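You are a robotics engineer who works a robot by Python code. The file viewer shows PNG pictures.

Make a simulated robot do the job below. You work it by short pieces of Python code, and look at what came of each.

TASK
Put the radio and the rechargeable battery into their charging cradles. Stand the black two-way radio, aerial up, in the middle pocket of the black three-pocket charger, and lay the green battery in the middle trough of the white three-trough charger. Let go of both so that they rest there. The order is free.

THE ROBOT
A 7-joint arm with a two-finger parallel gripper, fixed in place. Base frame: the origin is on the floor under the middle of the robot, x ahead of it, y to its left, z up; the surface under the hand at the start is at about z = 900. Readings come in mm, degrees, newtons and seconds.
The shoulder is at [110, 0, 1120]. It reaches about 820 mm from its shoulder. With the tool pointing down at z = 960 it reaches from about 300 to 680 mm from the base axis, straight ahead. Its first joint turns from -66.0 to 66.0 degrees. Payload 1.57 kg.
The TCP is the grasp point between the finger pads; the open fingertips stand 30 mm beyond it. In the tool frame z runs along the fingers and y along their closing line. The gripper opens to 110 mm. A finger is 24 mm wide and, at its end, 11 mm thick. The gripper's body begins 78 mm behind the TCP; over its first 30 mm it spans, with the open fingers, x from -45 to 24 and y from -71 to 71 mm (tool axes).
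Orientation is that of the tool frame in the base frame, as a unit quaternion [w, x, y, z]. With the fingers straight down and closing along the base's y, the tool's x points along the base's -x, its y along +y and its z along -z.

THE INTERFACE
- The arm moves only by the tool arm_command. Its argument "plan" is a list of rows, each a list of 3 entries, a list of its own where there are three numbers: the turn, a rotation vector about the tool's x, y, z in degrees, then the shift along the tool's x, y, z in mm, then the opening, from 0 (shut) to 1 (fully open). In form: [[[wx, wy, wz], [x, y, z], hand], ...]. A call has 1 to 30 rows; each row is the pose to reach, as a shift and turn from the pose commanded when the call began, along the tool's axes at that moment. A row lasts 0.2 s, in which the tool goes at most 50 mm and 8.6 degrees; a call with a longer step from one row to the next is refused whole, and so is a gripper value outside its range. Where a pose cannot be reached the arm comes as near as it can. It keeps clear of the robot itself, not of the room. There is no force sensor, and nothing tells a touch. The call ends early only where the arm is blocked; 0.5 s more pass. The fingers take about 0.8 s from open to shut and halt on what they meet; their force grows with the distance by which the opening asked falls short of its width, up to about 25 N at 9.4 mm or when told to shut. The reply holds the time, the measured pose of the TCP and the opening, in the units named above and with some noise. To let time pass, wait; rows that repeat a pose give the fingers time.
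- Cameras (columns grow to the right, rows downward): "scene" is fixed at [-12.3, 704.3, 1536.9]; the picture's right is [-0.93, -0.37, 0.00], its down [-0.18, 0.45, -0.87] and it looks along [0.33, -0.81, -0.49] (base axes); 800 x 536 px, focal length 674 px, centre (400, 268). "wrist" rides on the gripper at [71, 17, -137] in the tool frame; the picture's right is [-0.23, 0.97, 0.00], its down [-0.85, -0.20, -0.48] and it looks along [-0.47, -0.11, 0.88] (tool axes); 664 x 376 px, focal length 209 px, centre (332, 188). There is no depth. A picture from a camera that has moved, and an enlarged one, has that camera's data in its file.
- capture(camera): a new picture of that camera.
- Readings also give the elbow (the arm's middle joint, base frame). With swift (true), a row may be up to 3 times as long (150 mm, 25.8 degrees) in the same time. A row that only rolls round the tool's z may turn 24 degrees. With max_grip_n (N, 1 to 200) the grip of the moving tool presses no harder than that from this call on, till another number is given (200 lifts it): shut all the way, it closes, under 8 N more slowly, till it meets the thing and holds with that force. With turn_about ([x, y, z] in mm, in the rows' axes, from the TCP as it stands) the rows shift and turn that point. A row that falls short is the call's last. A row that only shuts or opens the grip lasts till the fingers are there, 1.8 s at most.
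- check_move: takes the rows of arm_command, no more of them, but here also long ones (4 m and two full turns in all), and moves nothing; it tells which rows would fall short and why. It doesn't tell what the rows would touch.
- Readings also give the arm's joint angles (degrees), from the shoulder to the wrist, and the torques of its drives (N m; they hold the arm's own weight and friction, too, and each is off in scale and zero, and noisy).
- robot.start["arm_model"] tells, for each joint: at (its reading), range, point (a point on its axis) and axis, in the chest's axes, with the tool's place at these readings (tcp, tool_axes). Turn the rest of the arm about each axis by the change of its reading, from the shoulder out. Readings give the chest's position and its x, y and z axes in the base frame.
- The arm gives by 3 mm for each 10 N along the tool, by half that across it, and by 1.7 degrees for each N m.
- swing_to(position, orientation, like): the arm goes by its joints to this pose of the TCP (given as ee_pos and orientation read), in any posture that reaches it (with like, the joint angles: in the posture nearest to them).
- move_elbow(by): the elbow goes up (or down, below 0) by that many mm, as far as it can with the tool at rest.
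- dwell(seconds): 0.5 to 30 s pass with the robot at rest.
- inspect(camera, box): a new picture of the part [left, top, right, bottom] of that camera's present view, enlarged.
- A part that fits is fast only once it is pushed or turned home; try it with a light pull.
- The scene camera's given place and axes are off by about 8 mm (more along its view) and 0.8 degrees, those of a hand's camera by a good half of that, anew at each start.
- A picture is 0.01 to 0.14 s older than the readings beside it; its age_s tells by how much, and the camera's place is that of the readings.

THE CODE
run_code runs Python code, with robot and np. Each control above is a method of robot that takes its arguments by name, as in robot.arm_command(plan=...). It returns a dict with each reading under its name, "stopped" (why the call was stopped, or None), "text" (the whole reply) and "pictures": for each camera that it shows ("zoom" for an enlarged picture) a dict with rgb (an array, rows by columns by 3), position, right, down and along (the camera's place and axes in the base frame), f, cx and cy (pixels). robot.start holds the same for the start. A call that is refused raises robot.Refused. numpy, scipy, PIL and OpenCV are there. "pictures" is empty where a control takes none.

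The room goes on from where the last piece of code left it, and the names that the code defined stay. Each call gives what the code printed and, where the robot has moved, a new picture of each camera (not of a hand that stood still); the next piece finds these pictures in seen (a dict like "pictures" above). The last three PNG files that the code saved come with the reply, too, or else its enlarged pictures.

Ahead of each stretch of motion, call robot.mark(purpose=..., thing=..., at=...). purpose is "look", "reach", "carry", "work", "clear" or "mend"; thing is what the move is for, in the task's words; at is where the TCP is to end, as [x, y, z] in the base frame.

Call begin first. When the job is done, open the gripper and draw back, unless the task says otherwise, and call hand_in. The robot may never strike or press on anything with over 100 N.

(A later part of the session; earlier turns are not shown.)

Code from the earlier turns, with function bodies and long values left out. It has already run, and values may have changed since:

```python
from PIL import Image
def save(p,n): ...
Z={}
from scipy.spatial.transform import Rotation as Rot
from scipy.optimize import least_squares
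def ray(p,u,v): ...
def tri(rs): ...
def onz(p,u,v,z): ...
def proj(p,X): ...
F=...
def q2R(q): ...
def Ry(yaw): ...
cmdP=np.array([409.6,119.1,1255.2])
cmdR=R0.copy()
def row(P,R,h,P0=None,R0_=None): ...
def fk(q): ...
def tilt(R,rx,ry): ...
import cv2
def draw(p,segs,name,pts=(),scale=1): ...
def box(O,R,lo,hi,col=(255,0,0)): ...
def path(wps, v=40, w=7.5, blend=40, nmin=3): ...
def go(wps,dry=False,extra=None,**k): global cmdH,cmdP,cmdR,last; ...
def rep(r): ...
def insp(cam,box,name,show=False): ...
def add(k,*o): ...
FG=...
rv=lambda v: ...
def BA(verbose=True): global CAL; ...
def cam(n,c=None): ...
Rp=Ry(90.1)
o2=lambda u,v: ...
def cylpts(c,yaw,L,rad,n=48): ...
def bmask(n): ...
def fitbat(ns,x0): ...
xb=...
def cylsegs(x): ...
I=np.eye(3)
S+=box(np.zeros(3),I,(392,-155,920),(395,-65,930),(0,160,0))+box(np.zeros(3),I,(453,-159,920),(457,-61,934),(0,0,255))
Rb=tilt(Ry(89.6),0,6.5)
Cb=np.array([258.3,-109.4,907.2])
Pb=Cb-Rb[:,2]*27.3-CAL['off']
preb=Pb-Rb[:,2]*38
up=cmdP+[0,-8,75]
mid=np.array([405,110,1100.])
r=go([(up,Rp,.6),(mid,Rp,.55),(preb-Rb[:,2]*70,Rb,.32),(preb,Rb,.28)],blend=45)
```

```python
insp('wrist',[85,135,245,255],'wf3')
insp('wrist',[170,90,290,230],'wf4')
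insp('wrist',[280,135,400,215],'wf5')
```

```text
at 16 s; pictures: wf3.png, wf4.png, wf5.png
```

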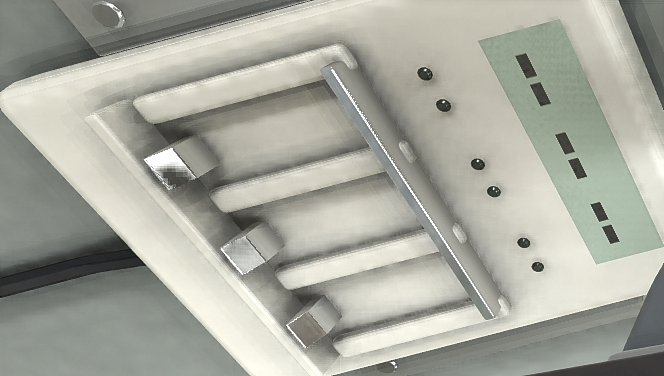

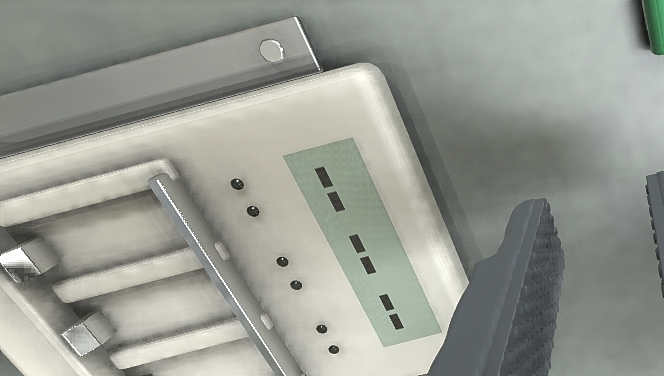

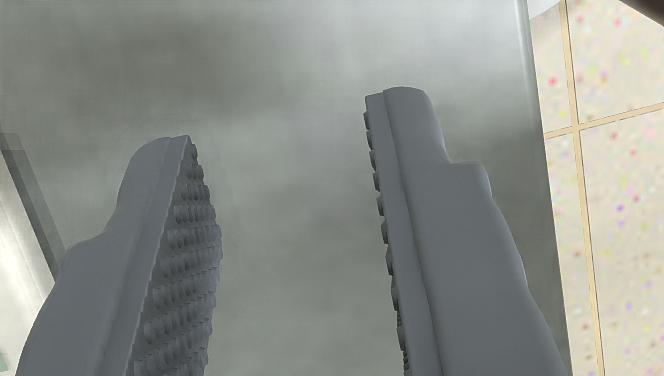

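```python
add('wl6',('wf3',538,267));add('wl5',('wf3',524,243));add('wl4',('wf3',494,191));add('wl3',('wf3',478,164))
add('wl2',('wf3',444,105),('sc2',544,210),('w4',204,92));add('wl1',('wf3',425,73.5),('sc2',559,192),('w4',182,98))
add('Wd--',('wf4',353,137));add('Wd-+',('wf4',441,332));add('Wd++',('wf4',384,347));add('Wd+-',('wf4',283,155),('sc2',626,197));add('boltw2',('wf4',271,50))
add('Wm_t-',('wf3',221,247));add('Wm_t+',('wf3',242,277));add('Wm_l-',('wf3',244,233));add('Wm_l+',('wf3',265,262))
FG+=[('wf5',188,135,1,-1),('wf5',365,96,1,1),('se1',313,301,-1,-1),('se1',346,254,1,-1)]
BA();X=CAL['X']
for k in X:
    if k[:2] in ('Wm','Wb','Wd','wl','bo'):print(k,X[k])
print('tool',CAL['T'][5][0],CAL['T'][5][0]-cmdP)
xb=fitbat(['wf1','sf1'],[225,-172,907,-90,48.4,6.8])
xb0=fitbat(['wa2','wb2','s3'],[255,-110,907,-95,50,7.2])
draw(cam('wf1'),cylsegs(xb),'o1.png',scale=1.5);draw(cam('sf1'),cylsegs(xb),'o2.png')
print('edge',onz(cam('wf1'),416,0,899),onz(cam('wf1'),463,376,899))
print('nub',onz(cam('wf1'),318,44,909.5))
```

```text
cost 30.374506152624807 scene [ 4.36 -7.76 -7.75  0.26  0.03 -0.03] wrist [ 1.16  1.47  1.48 -0.17 -0.26 -0.19] off [-0.61 -0.37 -0.24] fg [11.64  0.83 29.68]
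 stop 0 [ 0.12  0.22  0.14  0.06 -0.06 -0.  ]
 stop 1 [ 0.37 -0.68 -0.71 -0.04 -0.05 -0.14]
 stop 2 [-0.54 -0.48  0.09 -0.06 -0.04 -0.  ]
 stop 3 [ 0.41  0.26  0.08 -0.01 -0.11 -0.2 ]
 stop 4 [ 0.11 -0.05  0.43 -0.08 -0.08 -0.17]
 stop 5 [-0.83  0.53 -0.2   0.   -0.02  0.11]
big [('fg', 'wa3', array([ 0.9, -3.3]))]
boltb [402.45  70.12 903.7 ]
boltw [458.68 -40.19 903.29]
bolty1 [ 441.7  -272.23  898.53]
bolty2 [ 352.79 -265.97  902.5 ]
boltw2 [ 352.79 -180.43  903.3 ]
wl6 [375.62 -75.04 920.39]
wl5 [375.56 -84.99 920.5 ]
wl4 [ 375.63 -105.17  920.27]
Wm_t+ [ 447.65 -104.94  934.44]
Wm_t- [ 447.58 -115.18  933.62]
Wm_l+ [ 444.31 -105.3   928.86]
Wm_l- [ 444.49 -115.5   928.14]
Wm_b+ [ 445.02 -105.85  918.96]
Wbar_o [392.57 -65.91 928.8 ]
Wbar_i [395.1  -65.53 928.97]
wl3 [ 375.67 -115.09  920.33]
Wd++ [357.75 -70.04 919.58]
Wd-+ [334.14 -70.23 919.48]
Wd-- [ 333.59 -150.06  920.14]
wl2 [ 375.48 -135.19  920.5 ]
wl1 [ 375.6  -145.18  920.32]
Wd+- [ 357.45 -150.18  919.99]
tool [ 264.66 -108.64  971.71] [-1.44  0.16 -0.45]
[ 223.7  -172.56  905.61  -91.6    48.84    6.88] 1.016633100510993
[ 258.5  -109.54  906.5   -90.34   48.43    6.78] 0.1909302495231759
edge [ 201.71 -201.9   899.  ] [ 201.59 -131.01  899.  ]
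nub [ 223.41 -198.33  909.5 ]
at 16 s; pictures: o1.png, o2.png
```

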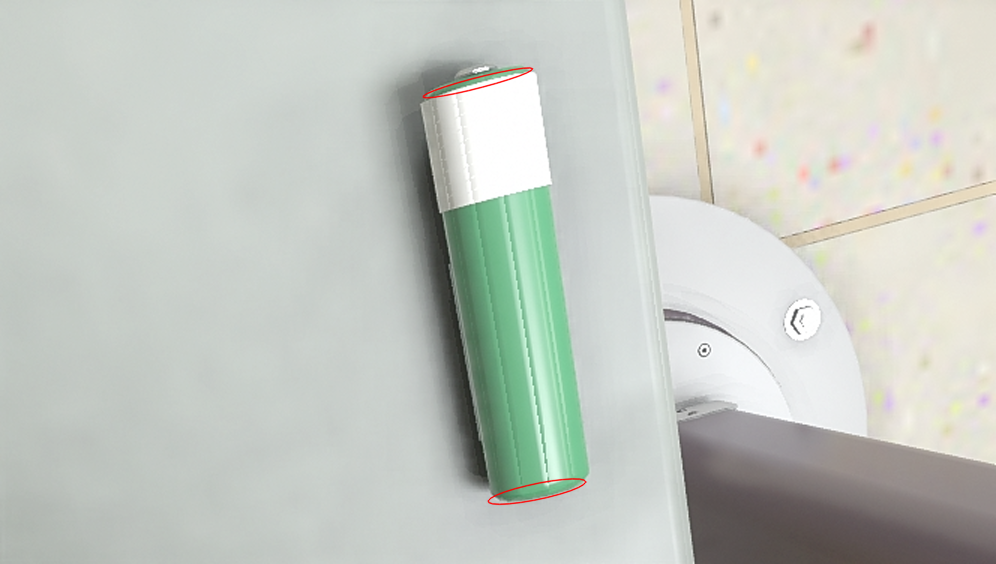

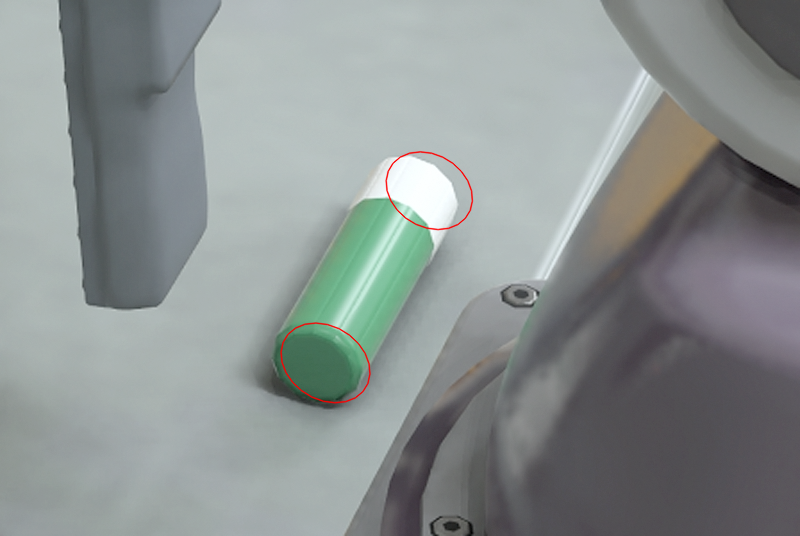

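```python
TH={'sf1':205,'wf1':215}
def bmask(n):
    im=Z[n]['rgb'].astype(float);g=(im[...,1]>1.35*im[...,0])&(im[...,1]>35)
    w=im.min(2)>TH.get(n,195 if n[0]=='w' else 160)
    m=(g|w).astype(np.uint8);m=cv2.morphologyEx(m,cv2.MORPH_CLOSE,np.ones((7,7)))
    nl,lab,st,ce=cv2.connectedComponentsWithStats(m);i=np.argmax([((lab==j)&g).sum() for j in range(1,nl)])+1
    H=cv2.convexHull(np.argwhere(lab==i)[:,::-1].astype(np.int32))
    if n in TH:
        o=Z[n]['rgb'].copy();cv2.polylines(o,[H],True,(255,0,0),1);Image.fromarray(o).save('m_'+n+'.png')
    return H[:,0]+.5
xb=fitbat(['wf1','sf1'],[225,-172,907,-90,48.4,6.8])
draw(cam('sf1'),cylsegs(xb),'o2.png')
```

```text
[ 223.66 -172.56  905.4   -91.49   49.      6.7 ] 1.044067264308283
at 16 s; pictures: m_wf1.png, m_sf1.png, o2.png
```

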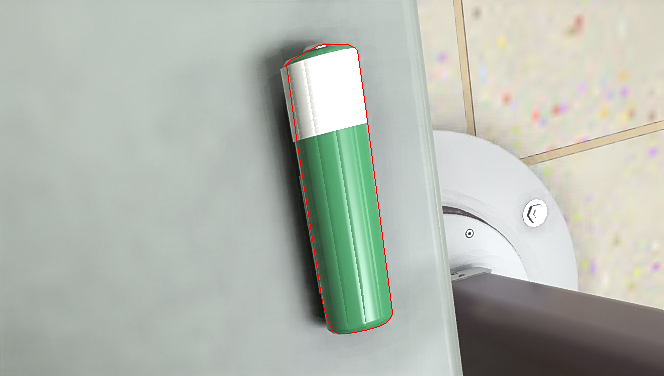

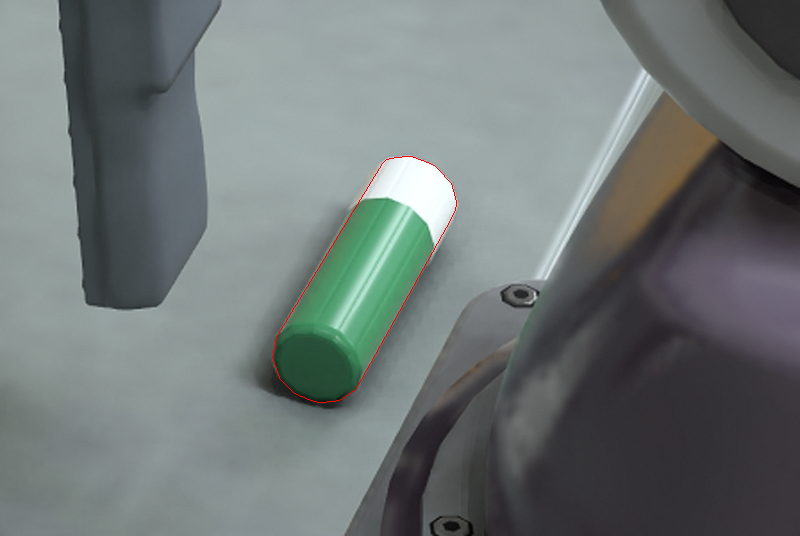

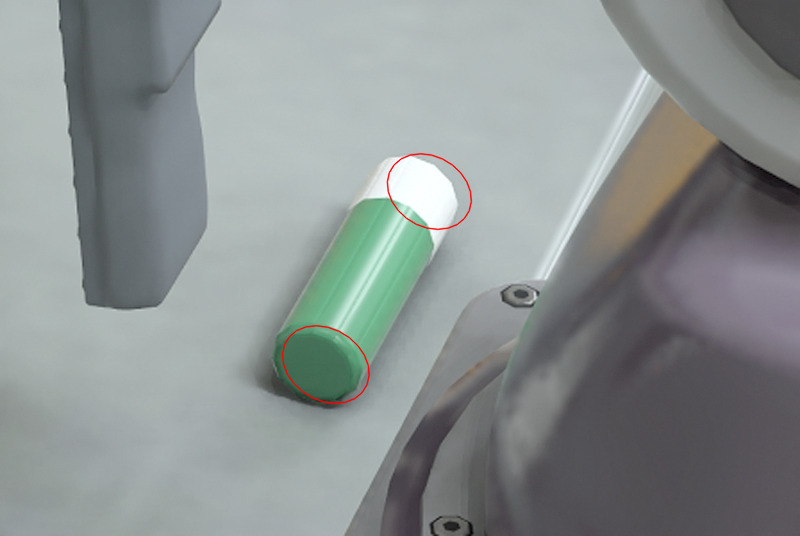

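```python
add('batg2',('wf1',360.5,325),('sf1',316,366))
BA();X=CAL['X'];print(X['batg2'],X['batg'],'tool',CAL['T'][5][0]-cmdP)
_bm=bmask
def bmask(n):
    H=_bm(n)
    if n=='wf1':H=np.r_[H,[[280.5,69],[292,142]]]
    return H
TH={'sf1':160,'wf1':215}
xb=fitbat(['wf1','sf1'],[225,-172,907,-90,48.4,6.8])
draw(cam('wf1'),cylsegs(xb),'o1.png',scale=1.5);draw(cam('sf1'),cylsegs(xb),'o2.png')
for ry in (0,2,4,6):
    Rb=tilt(Ry(89.5),0,ry);Pb=np.array([224,-172.5,906.5])-Rb[:,2]*27.3
    print(ry,robot.check_move(plan=[row(Pb-Rb[:,2]*30,Rb,.3),row(Pb,Rb,.3),row(Pb+[0,0,-3],Rb,.3),row(Pb+[10,0,60],Rb,0),row([420,-110,1000],Ry(0),0),row([420,-110,954],Ry(0),0)])['text'])
```

```text
cost 39.26812106834063 scene [ 4.83 -6.6  -7.65  0.28  0.09 -0.09] wrist [ 0.78  1.6   2.03 -0.14 -0.34 -0.21] off [-0.6  -0.37 -0.26] fg [11.61  0.66 29.64]
 stop 0 [ 0.24  0.4   0.21  0.07 -0.04 -0.02]
 stop 1 [ 0.25 -0.57 -0.52 -0.05 -0.06 -0.13]
 stop 2 [-0.77 -0.54  0.24 -0.04 -0.03 -0.01]
 stop 3 [ 0.37  0.08  0.05 -0.04 -0.1  -0.18]
 stop 4 [ 0.11 -0.05  0.44 -0.08 -0.08 -0.17]
 stop 5 [-0.55  0.5  -0.57  0.04 -0.05  0.11]
big [('batg2', 'wf1', array([-4.1,  1.4])), ('fg', 'wa3', array([ 1.4, -3.2]))]
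[ 225.   -148.19  904.9 ] [258.66 -85.72 906.16] tool [-1.16  0.13 -0.83]
[ 224.36 -172.45  905.59  -91.12   48.49    7.09] 0.604621694440175
0 every row is in reach
2 every row is in reach
4 every row is in reach
6 every row is in reach
at 16 s; pictures: scene, wrist, m_sf1.png, o1.png, o2.png
```

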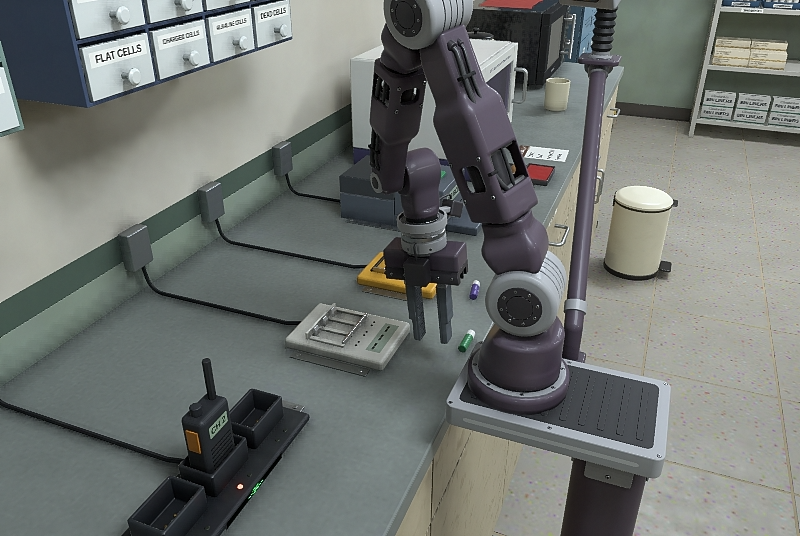

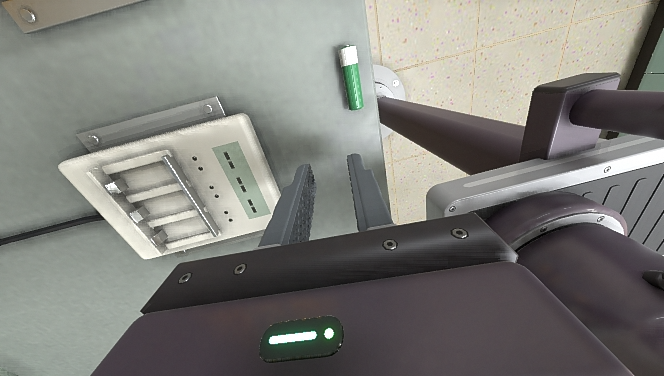

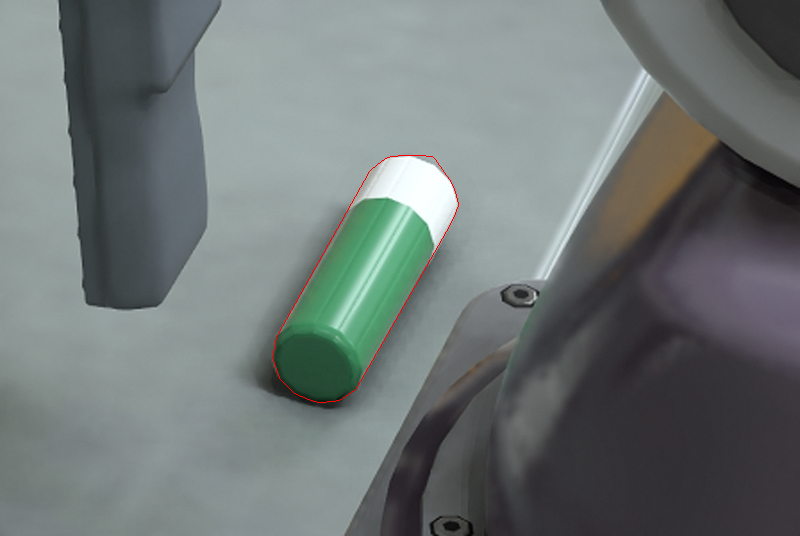

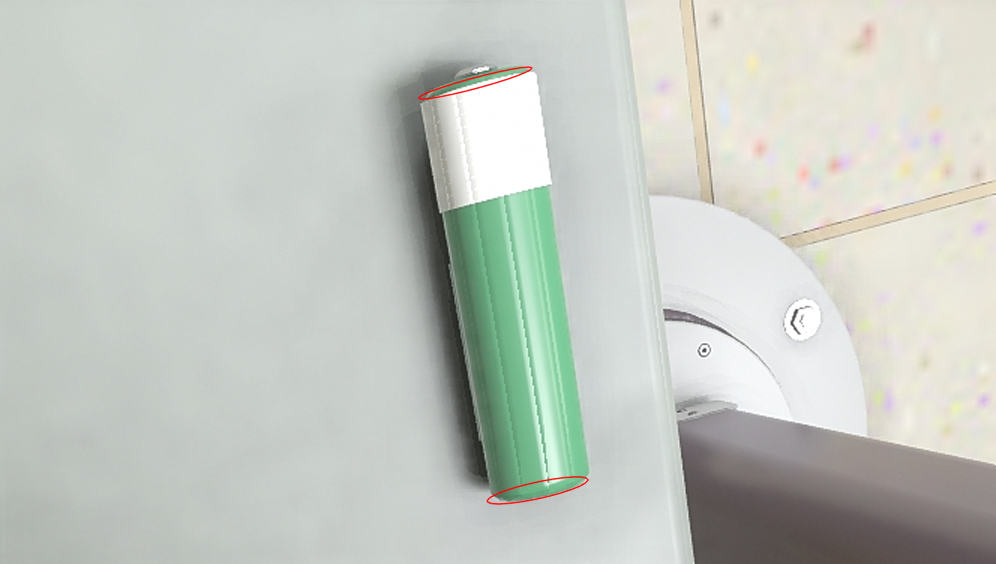

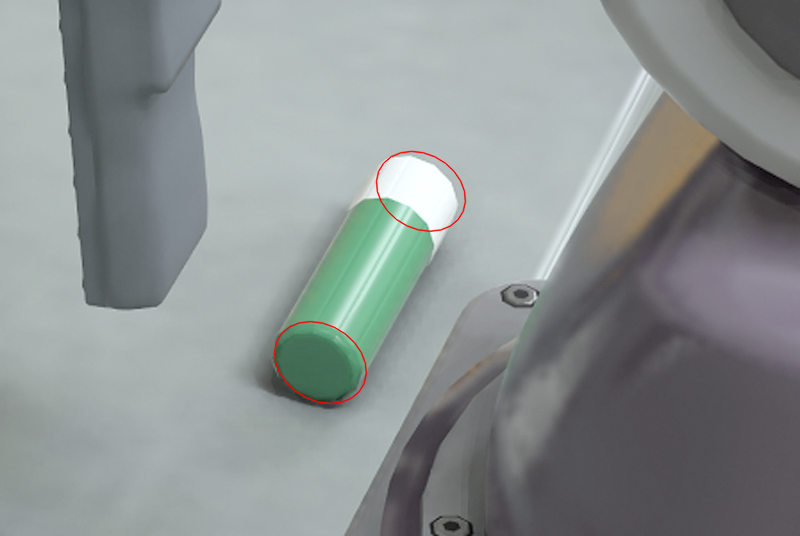

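```python
print('mast',tri([ray(seen['wrist'],578,112),ray(seen['scene'],571,358)]))
Rb=tilt(Ry(89.2),0,1.0)
Cb=np.array([224.5,-172.3,906.4])
Pb=Cb-Rb[:,2]*27.2-np.array([-0.9,-0.1,-0.5])
robot.mark(purpose='reach',thing='green battery',at=[float(x) for x in Pb])
r=go([(Pb+[0,0,32],Rb,.3),(Pb,Rb,.28)],v=22,blend=14)
insp('wrist',[285,120,385,200],'wg1')
insp('scene',[432,312,502,362],'sg1')
```

```text
mast (array([  53.97, -109.12,  955.09]), [np.float64(2.531069954051552), np.float64(2.5310699540516013)])
8 rows; every row is in reach
t 17.9 stopped None pos [224.8, -172.1, 933.4] err [-1.07  0.1  -0.7 ] rot err [-0.16 -0.19  0.15] gap 31.2
 q [36.6, 26.6, -9.5, 147.5, 27.9, 7.6, -162.2] tq [-0.06, -6.03, -0.55, -0.46, -0.1, 0.01, 0.03]
at 18 s; pictures: scene, wrist, wg1.png, sg1.png
```

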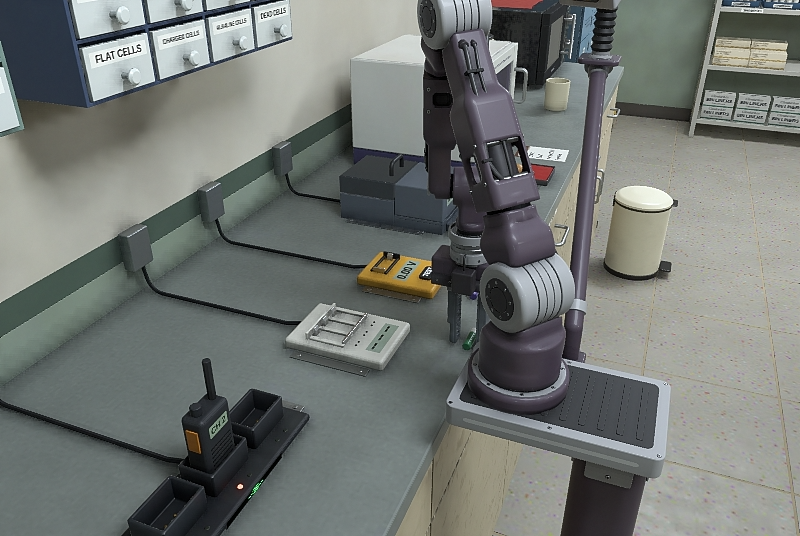

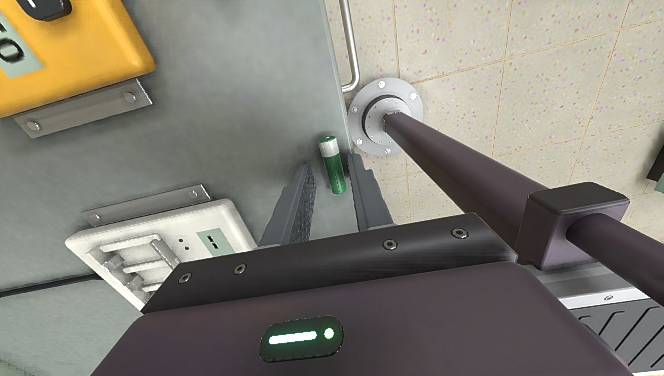

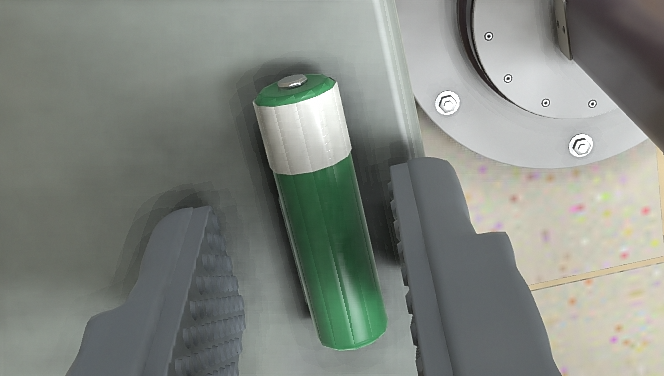

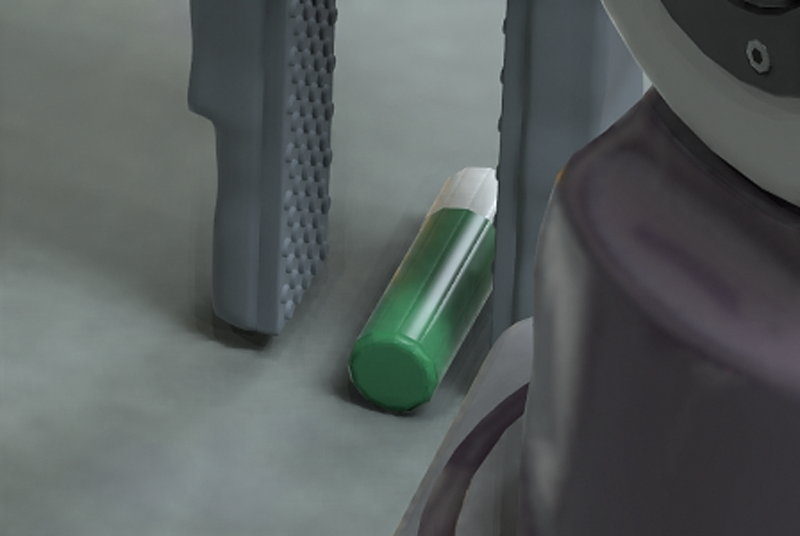

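```python
insp('wrist',[285,120,385,200],'wg2')
insp('scene',[432,312,502,362],'sg2')
FG+=[('sg2',279,333,-1,-1),('wg2',209,206,1,-1),('wg2',390,166,1,1)]
c=CAL;c['T'][6]=(cmdP+[-1.0,0,-.6],cmdR)
print(tri([ray(cam('sg2'),392,372),ray(cam('wg2'),353,331)]))
print(onz(cam('sg2'),392,372,906),onz(cam('wg2'),294,88,906),onz(cam('wg2'),353,331,906))
insp('wrist',[70,175,260,285],'wg3')
```

```text
(array([ 220.96, -154.28,  906.73]), [np.float64(0.3279751072203175), np.float64(0.3279751072202119)])
[ 220.88 -155.25  906.  ] [ 220.53 -201.75  906.  ] [ 221.34 -153.8   906.  ]
at 18 s; pictures: wg2.png, sg2.png, wg3.png
```

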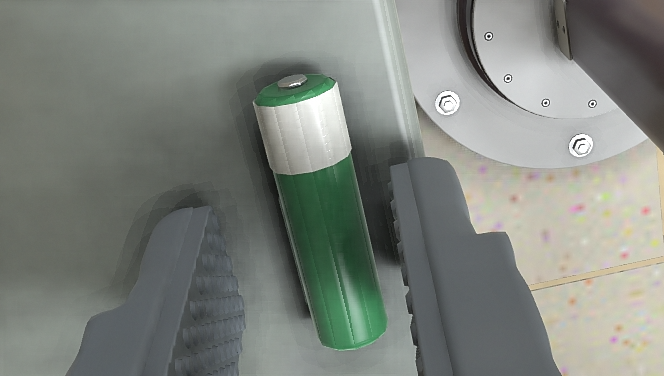

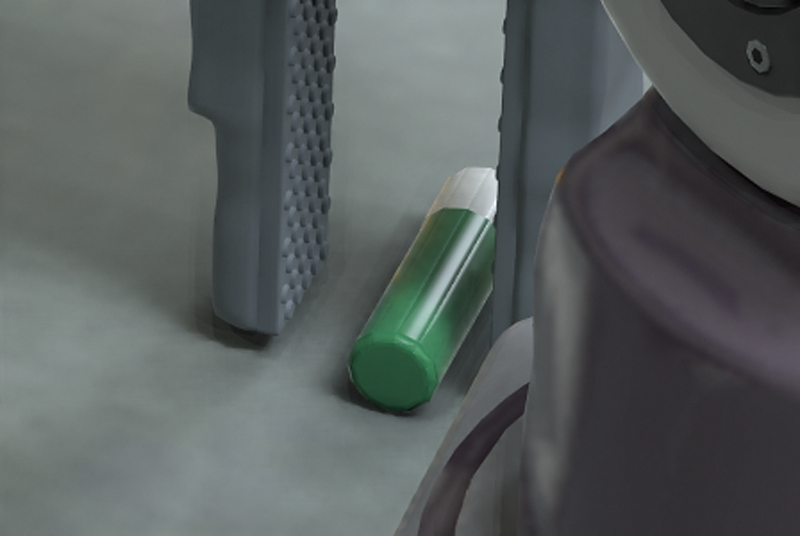

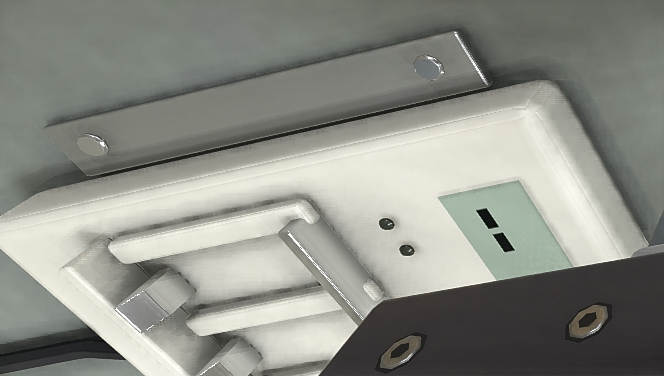

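```python
F.pop('batg2')
add('batg3',('sg2',392,372),('wg2',353,331))
add('boltw2',('wg3',428,66));add('wl1',('wg3',387,224));add('wl2',('wg3',407,250));add('Wd--',('wg3',518,179));add('Wd+-',('wg3',438,196))
BA();X=CAL['X'];print(X['batg3'],'tool',CAL['T'][6][0],CAL['T'][6][0]-cmdP)
for k in X:
    if k[:2] in ('Wm','Wb','Wd','wl','bo'):print(k,X[k])
xb=np.array([220.8,-178.2,906.4,-90.8,48.5,7.0])
draw(cam('wg2'),cylsegs(xb),'o1.png',scale=1.5);draw(cam('sg2'),cylsegs(xb),'o2.png')
S=[]
for y in (-65,-95,-125,-155):S+=box(np.array([0,y,0]),I,(391.5,-4,919.8),(451,4,924.8))
S+=box(np.zeros(3),I,(392.5,-155,919.8),(395.5,-65,929.5),(0,160,0))
draw(cam('wg3'),S,'o3.png',scale=2)
```

```text
cost 32.956335815661035 scene [ 3.77 -8.26 -7.63  0.24 -0.02 -0.02] wrist [ 1.18  1.39  1.5  -0.17 -0.23 -0.21] off [-0.67 -0.31 -0.31] fg [11.63  0.85 29.68]
 stop 0 [ 0.12  0.18  0.18  0.06 -0.07  0.01]
 stop 1 [ 0.5  -0.74 -0.72 -0.04 -0.06 -0.14]
 stop 2 [-0.4  -0.49  0.09 -0.06 -0.05 -0.  ]
 stop 3 [ 0.46  0.26  0.11 -0.   -0.11 -0.2 ]
 stop 4 [ 0.14 -0.07  0.45 -0.08 -0.08 -0.17]
 stop 5 [-0.59  0.42 -0.24 -0.01 -0.04  0.11]
 stop 6 [-0.49  0.22 -0.06 -0.09 -0.07  0.13]
big [('fg', 'wa3', array([ 0.7, -3.4]))]
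[ 221.12 -154.    906.53] tool [ 224.71 -172.28  933.73] [-1.16 -0.08 -0.37]
boltb [402.53  70.24 903.67]
boltw [458.86 -40.04 903.21]
bolty1 [ 442.07 -272.18  898.28]
bolty2 [ 353.15 -266.02  902.21]
boltw2 [ 353.07 -180.49  902.88]
wl6 [375.81 -74.98 920.25]
wl5 [375.76 -84.93 920.36]
wl4 [ 375.85 -105.11  920.11]
Wm_t+ [ 447.88 -104.86  934.3 ]
Wm_t- [ 447.82 -115.1   933.48]
Wm_l+ [ 444.55 -105.21  928.72]
Wm_l- [ 444.73 -115.42  927.99]
Wm_b+ [ 445.24 -105.74  918.83]
Wbar_o [392.75 -65.82 928.69]
Wbar_i [395.28 -65.44 928.86]
wl3 [ 375.9  -115.04  920.17]
Wd++ [357.94 -69.99 919.44]
Wd-+ [334.33 -70.19 919.34]
Wd-- [ 333.93 -150.17  919.85]
wl2 [ 375.75 -135.16  920.34]
wl1 [ 375.83 -145.08  920.22]
Wd+- [ 357.69 -150.15  919.76]
at 18 s; pictures: o1.png, o2.png, o3.png
```

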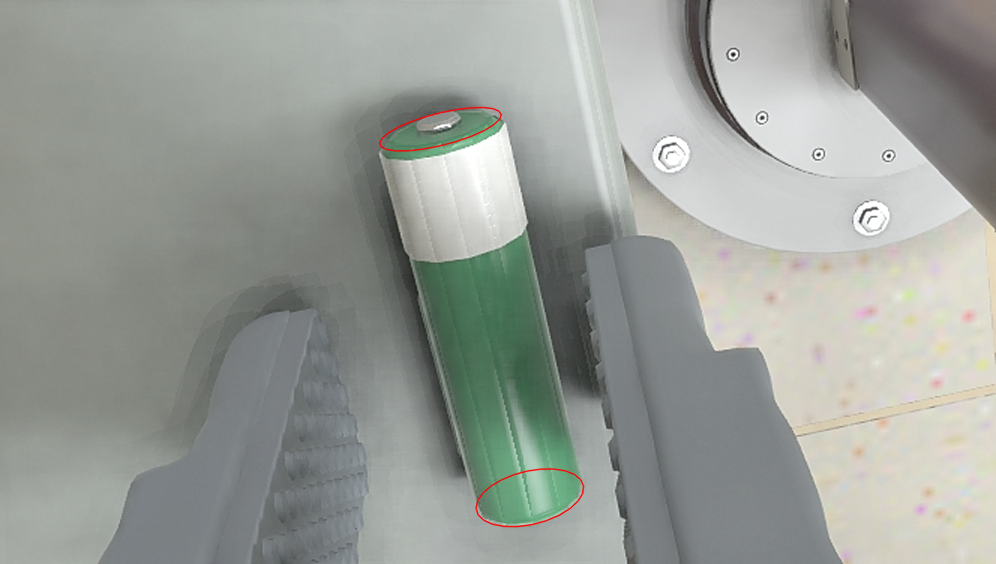

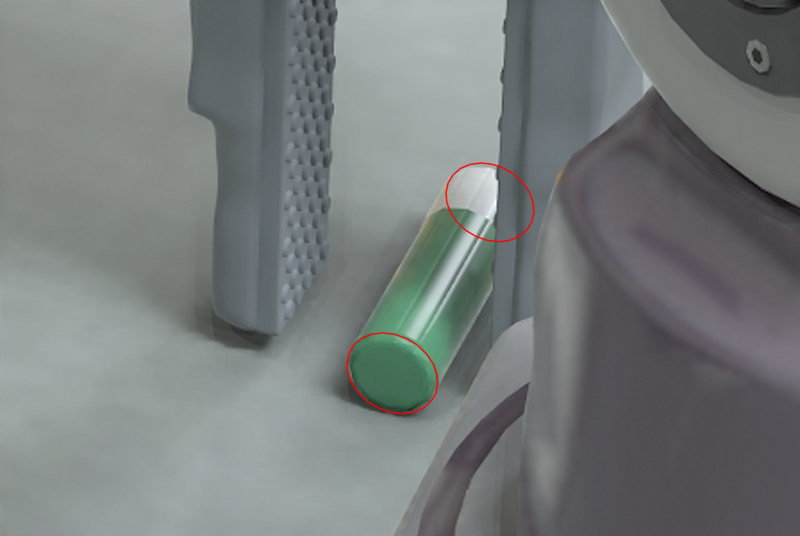

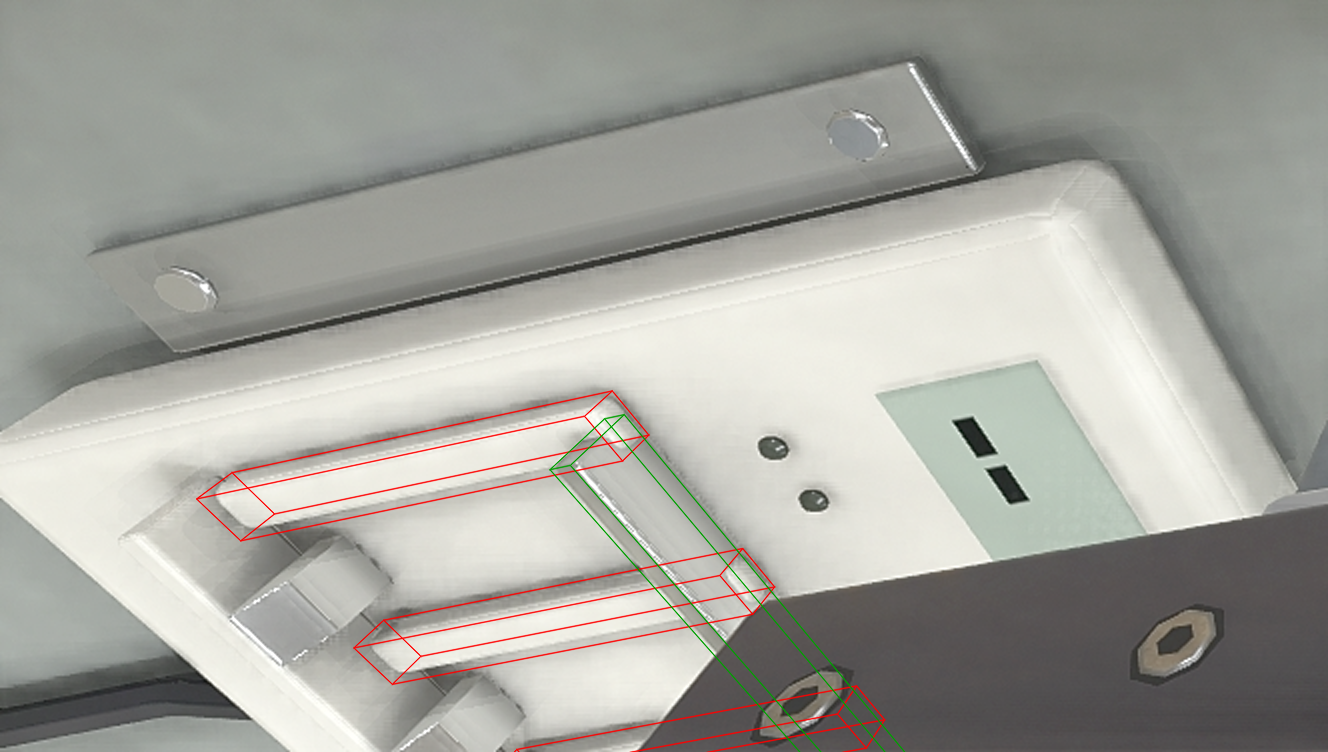

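```python
Pb=cmdP+[-3.4,-5.2,0.1]
robot.mark(purpose='reach',thing='green battery',at=[float(x) for x in Pb])
r=go([(Pb,Rb,.24)],nmin=2,v=20,extra=[0.0])
insp('wrist',[285,120,385,200],'wh1')
insp('scene',[432,312,502,362],'sh1')
```

```text
4 rows; every row is in reach
t 19.7 stopped None pos [221.8, -177.6, 933.7] err [-0.67 -0.2  -0.5 ] rot err [-0.08 -0.27 -0.33] gap 12.6
 q [38.1, 26.7, -9.5, 147.0, 27.2, 8.0, -162.6] tq [-0.11, -5.95, -0.52, -0.51, -0.1, 0.02, 0.02]
at 20 s; pictures: scene, wrist, wh1.png, sh1.png
```

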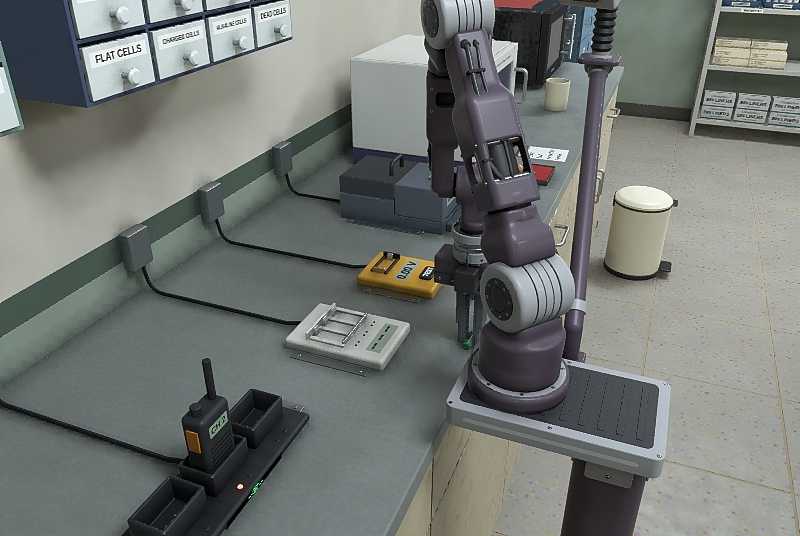

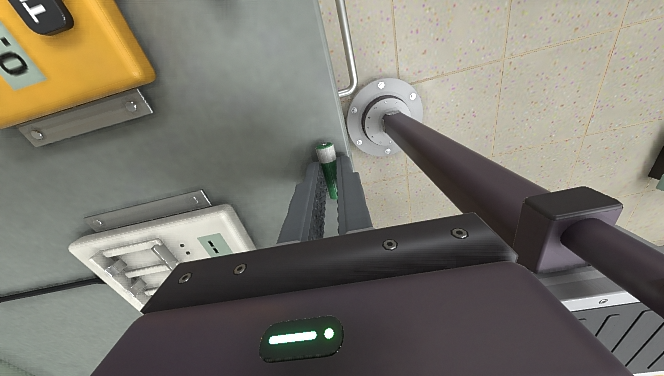

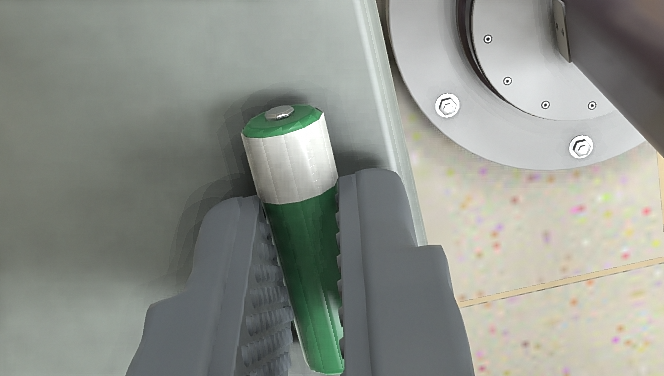

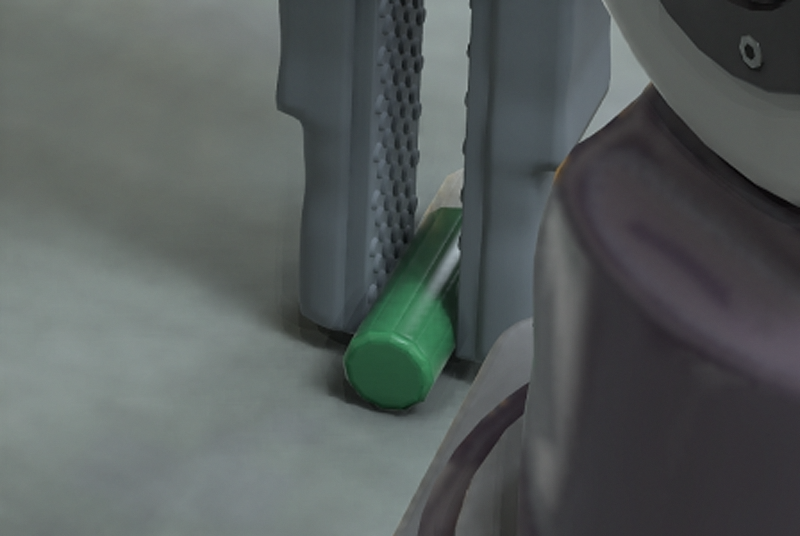

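```python
Rt=Ry(-0.1);Ph=np.array([421.3,-109.8,969.5])
robot.mark(purpose='carry',thing='green battery',at=[421.8,-110.,953.6])
r=go([(cmdP+[8,0,52],Rb,0),(Ph+[-4,0,24],Rt,0),(Ph,Rt,0)],blend=30)
insp('wrist',[280,120,380,200],'wi1')
insp('scene',[298,293,368,345],'si1')
insp('wrist',[240,70,420,220],'wi2')
```

```text
16 rows; every row is in reach
t 23.4 stopped None pos [420.7, -110.5, 969.2] err [-0.6 -0.7 -0.3] rot err [ 0.11 -0.   -0.24] gap 12.6
 q [-18.8, 39.8, -47.1, 114.3, 42.1, 44.6, -53.2] tq [-0.49, -7.39, -2.81, -2.06, -0.53, 0.11, 0.06]
at 23 s; pictures: scene, wrist, wi1.png, si1.png, wi2.png
```

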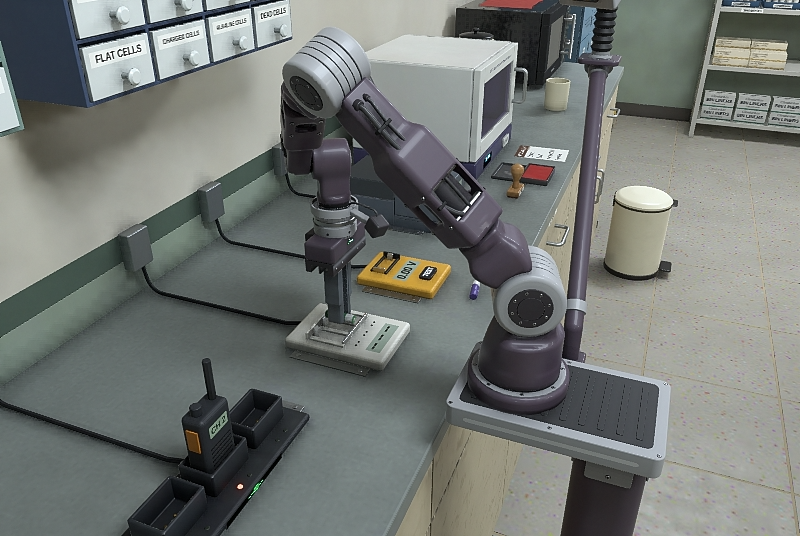

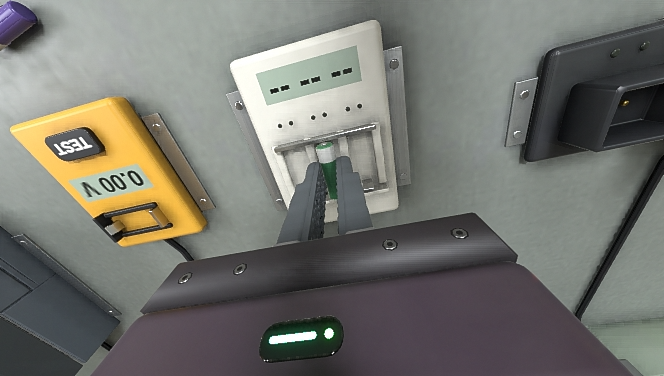

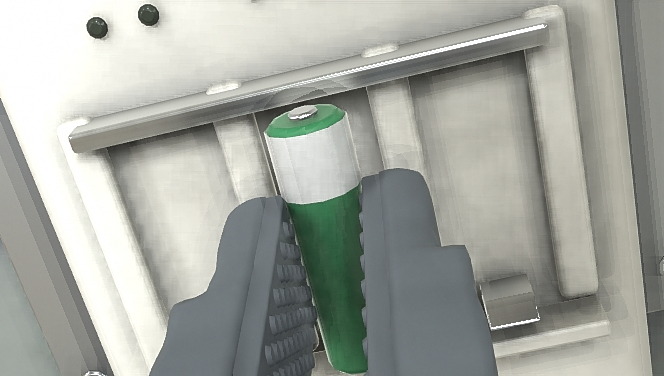

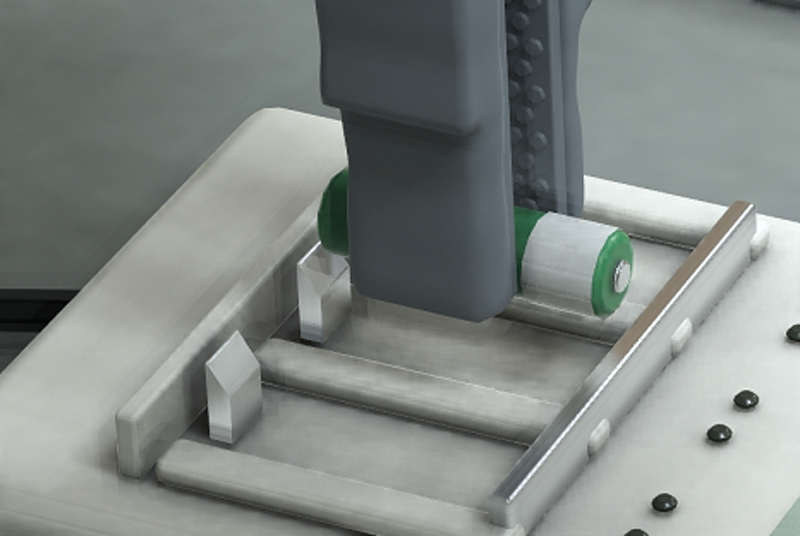

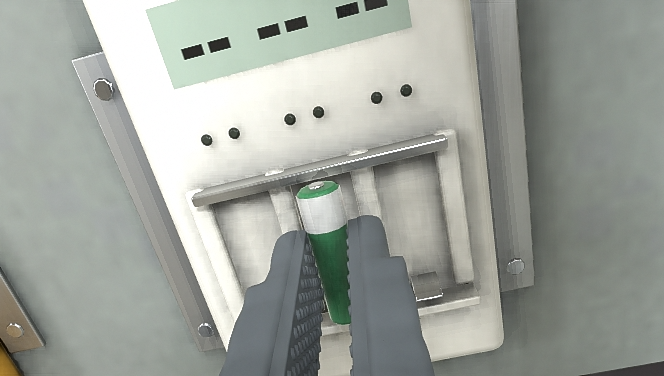

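```python
for i,(u,v) in enumerate([(207,140),(234.5,133),(290,119),(318.5,112),(377,97.5),(406,90)]):add('wl%d'%(i+1),('wi2',u,v))
add('boltw2',('wi2',103.5,89));add('boltw',('wi2',516,266));add('Wd+-',('wi2',173,89));add('Wd++',('wi2',412,27));add('bolty2',)
add('Wr_t+',('wi1',540,319));add('Wr_t-',('wi1',492,329));add('Wr_l+',('wi1',534,292));add('Wr_l-',('wi1',486,302))
add('Wbar_o',('wi1',545,26))
add('nub',('wi1',302,111),('si1',623,276))
BA();X=CAL['X'];P,R=CAL['T'][8];print('tool',P,P-cmdP,Rot.from_matrix(R@cmdR.T).as_rotvec(degrees=True))
for k in X:
    if k[:2] in ('Wm','Wr','Wb','Wd','wl','nu'):print(k,X[k])
nub=X['nub'];print('nub in tool',R.T@(nub-P))
xb=np.r_[nub+[1.2+24.2,0,0],0,48.4,7.0]
S=cylsegs(xb)+box(np.zeros(3),I,(392.7,-155,919.5),(395.7,-65,929),(0,160,0))
draw(cam('wi1'),S,'o1.png',scale=2);draw(cam('si1'),S,'o2.png',scale=1.5)
```

```text
cost 35.33653680693088 scene [ 3.51 -8.04 -7.74  0.26 -0.03 -0.01] wrist [ 1.25  1.44  1.46 -0.19 -0.25 -0.19] off [-0.67 -0.35 -0.31] fg [11.64  0.86 29.68]
 stop 0 [ 0.11  0.22  0.24  0.06 -0.07  0.03]
 stop 1 [ 0.51 -0.75 -0.69 -0.05 -0.06 -0.12]
 stop 2 [-0.36 -0.52  0.09 -0.07 -0.06  0.01]
 stop 3 [ 0.5   0.26  0.1  -0.   -0.12 -0.2 ]
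 stop 4 [ 0.13 -0.06  0.45 -0.08 -0.08 -0.17]
 stop 5 [-0.53  0.35 -0.25 -0.02 -0.04  0.11]
 stop 6 [-0.46  0.17 -0.05 -0.09 -0.06  0.11]
 stop 8 [-0.15  0.08 -0.06  0.09  0.   -0.21]
big [('fg', 'wa3', array([ 0.7, -3.3]))]
tool [ 420.49 -110.08  969.13] [-0.81 -0.28 -0.37] [ 0.09  0.   -0.21]
wl6 [375.94 -75.18 920.2 ]
wl5 [375.89 -85.1  920.33]
wl4 [ 375.97 -105.28  920.1 ]
Wm_t+ [ 448.04 -105.04  934.3 ]
Wm_t- [ 447.97 -115.29  933.48]
Wm_l+ [ 444.7  -105.39  928.72]
Wm_l- [ 444.88 -115.6   927.98]
Wm_b+ [ 445.37 -105.89  918.86]
Wr_t+ [448.2  -75.26 933.79]
Wr_t- [448.08 -84.92 933.74]
Wr_l+ [444.59 -75.11 928.59]
Wr_l- [444.64 -84.88 928.36]
Wr_b+ [445.14 -75.34 919.2 ]
Wbar_o [392.76 -65.9  928.74]
Wbar_i [395.38 -65.56 928.87]
wl3 [ 376.01 -115.23  920.15]
Wd++ [358.05 -70.19 919.4 ]
Wd-+ [334.42 -70.32 919.32]
Wd-- [ 334.02 -150.33  919.86]
wl2 [ 375.9  -135.3   920.32]
wl1 [ 375.98 -145.25  920.21]
Wd+- [ 357.78 -150.39  919.79]
nub [ 393.93 -109.9   941.84]
nub in tool [26.56 -0.   27.29]
at 23 s; pictures: o1.png, o2.png
```

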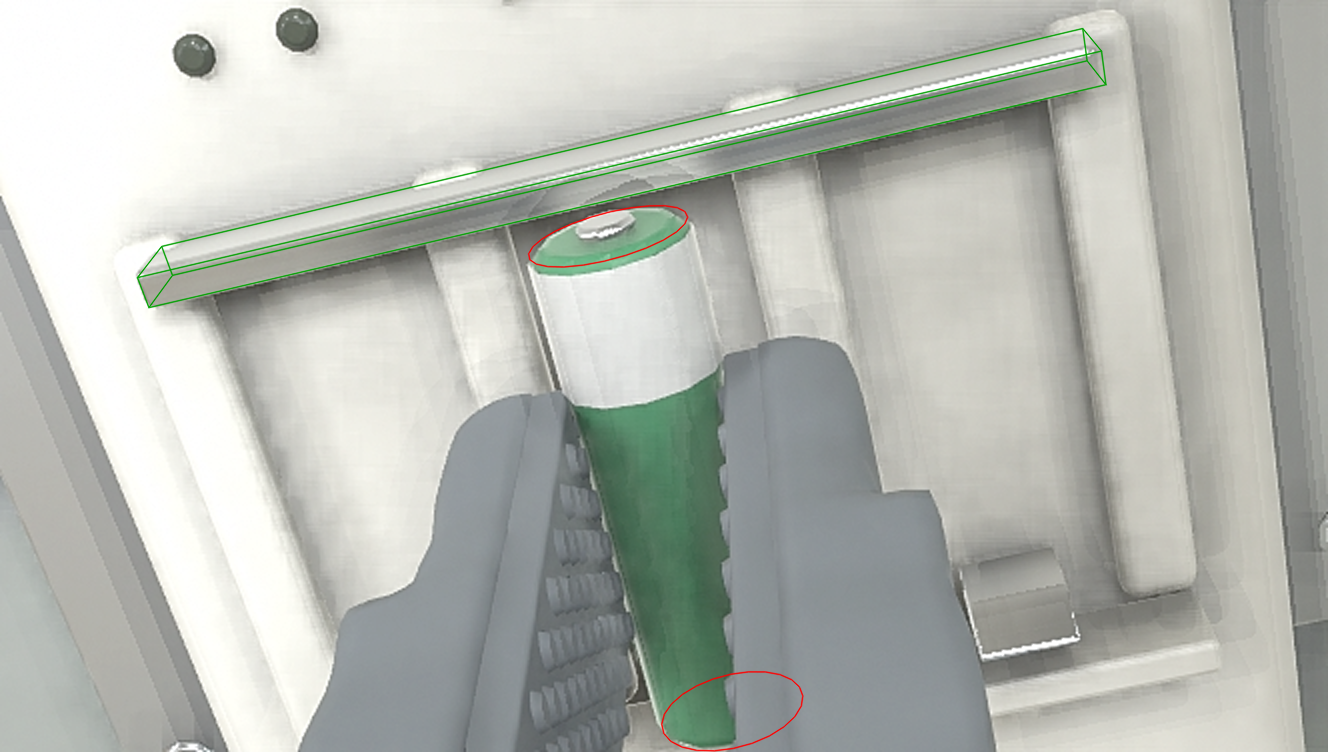

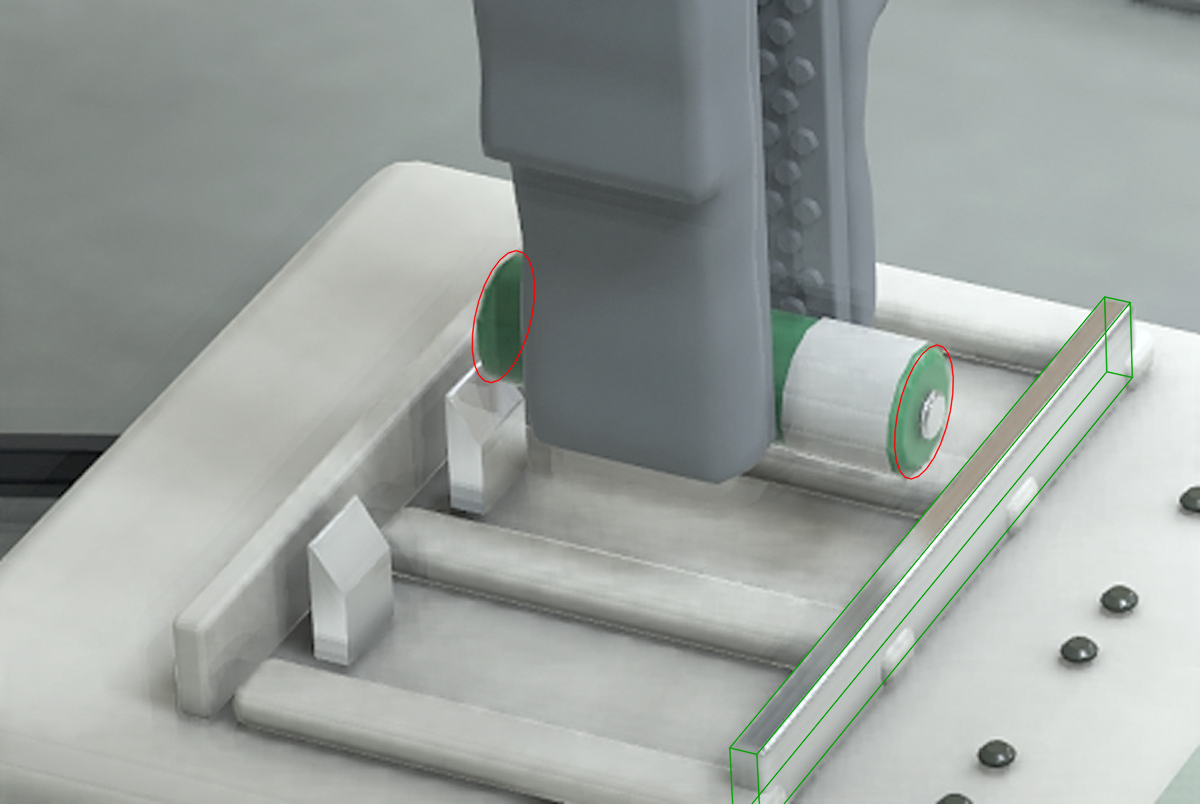

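```python
P0=cmdP.copy()
robot.mark(purpose='carry',thing='green battery',at=[float(x) for x in P0+[2.9,-.3,-15.6]])
r=go([(P0+[2.7,-.3,-4],Rt,0),(P0+[2.9,-.3,-15.6],Rt,0)],v=3.2,blend=1.5)
insp('wrist',[280,120,380,200],'wj1')
insp('scene',[298,298,368,350],'sj1')
```

```text
8 rows; every row is in reach
t 25.2 stopped None pos [423.4, -110.3, 953.8] err [-0.8 -0.2 -0.1] rot err [ 0.11  0.11 -0.13] gap 12.6
 q [-17.6, 42.3, -45.9, 113.9, 44.8, 43.5, -55.3] tq [-0.13, -7.84, -2.69, -1.89, -0.24, -0.27, -0.03]
at 25 s; pictures: scene, wrist, wj1.png, sj1.png
```

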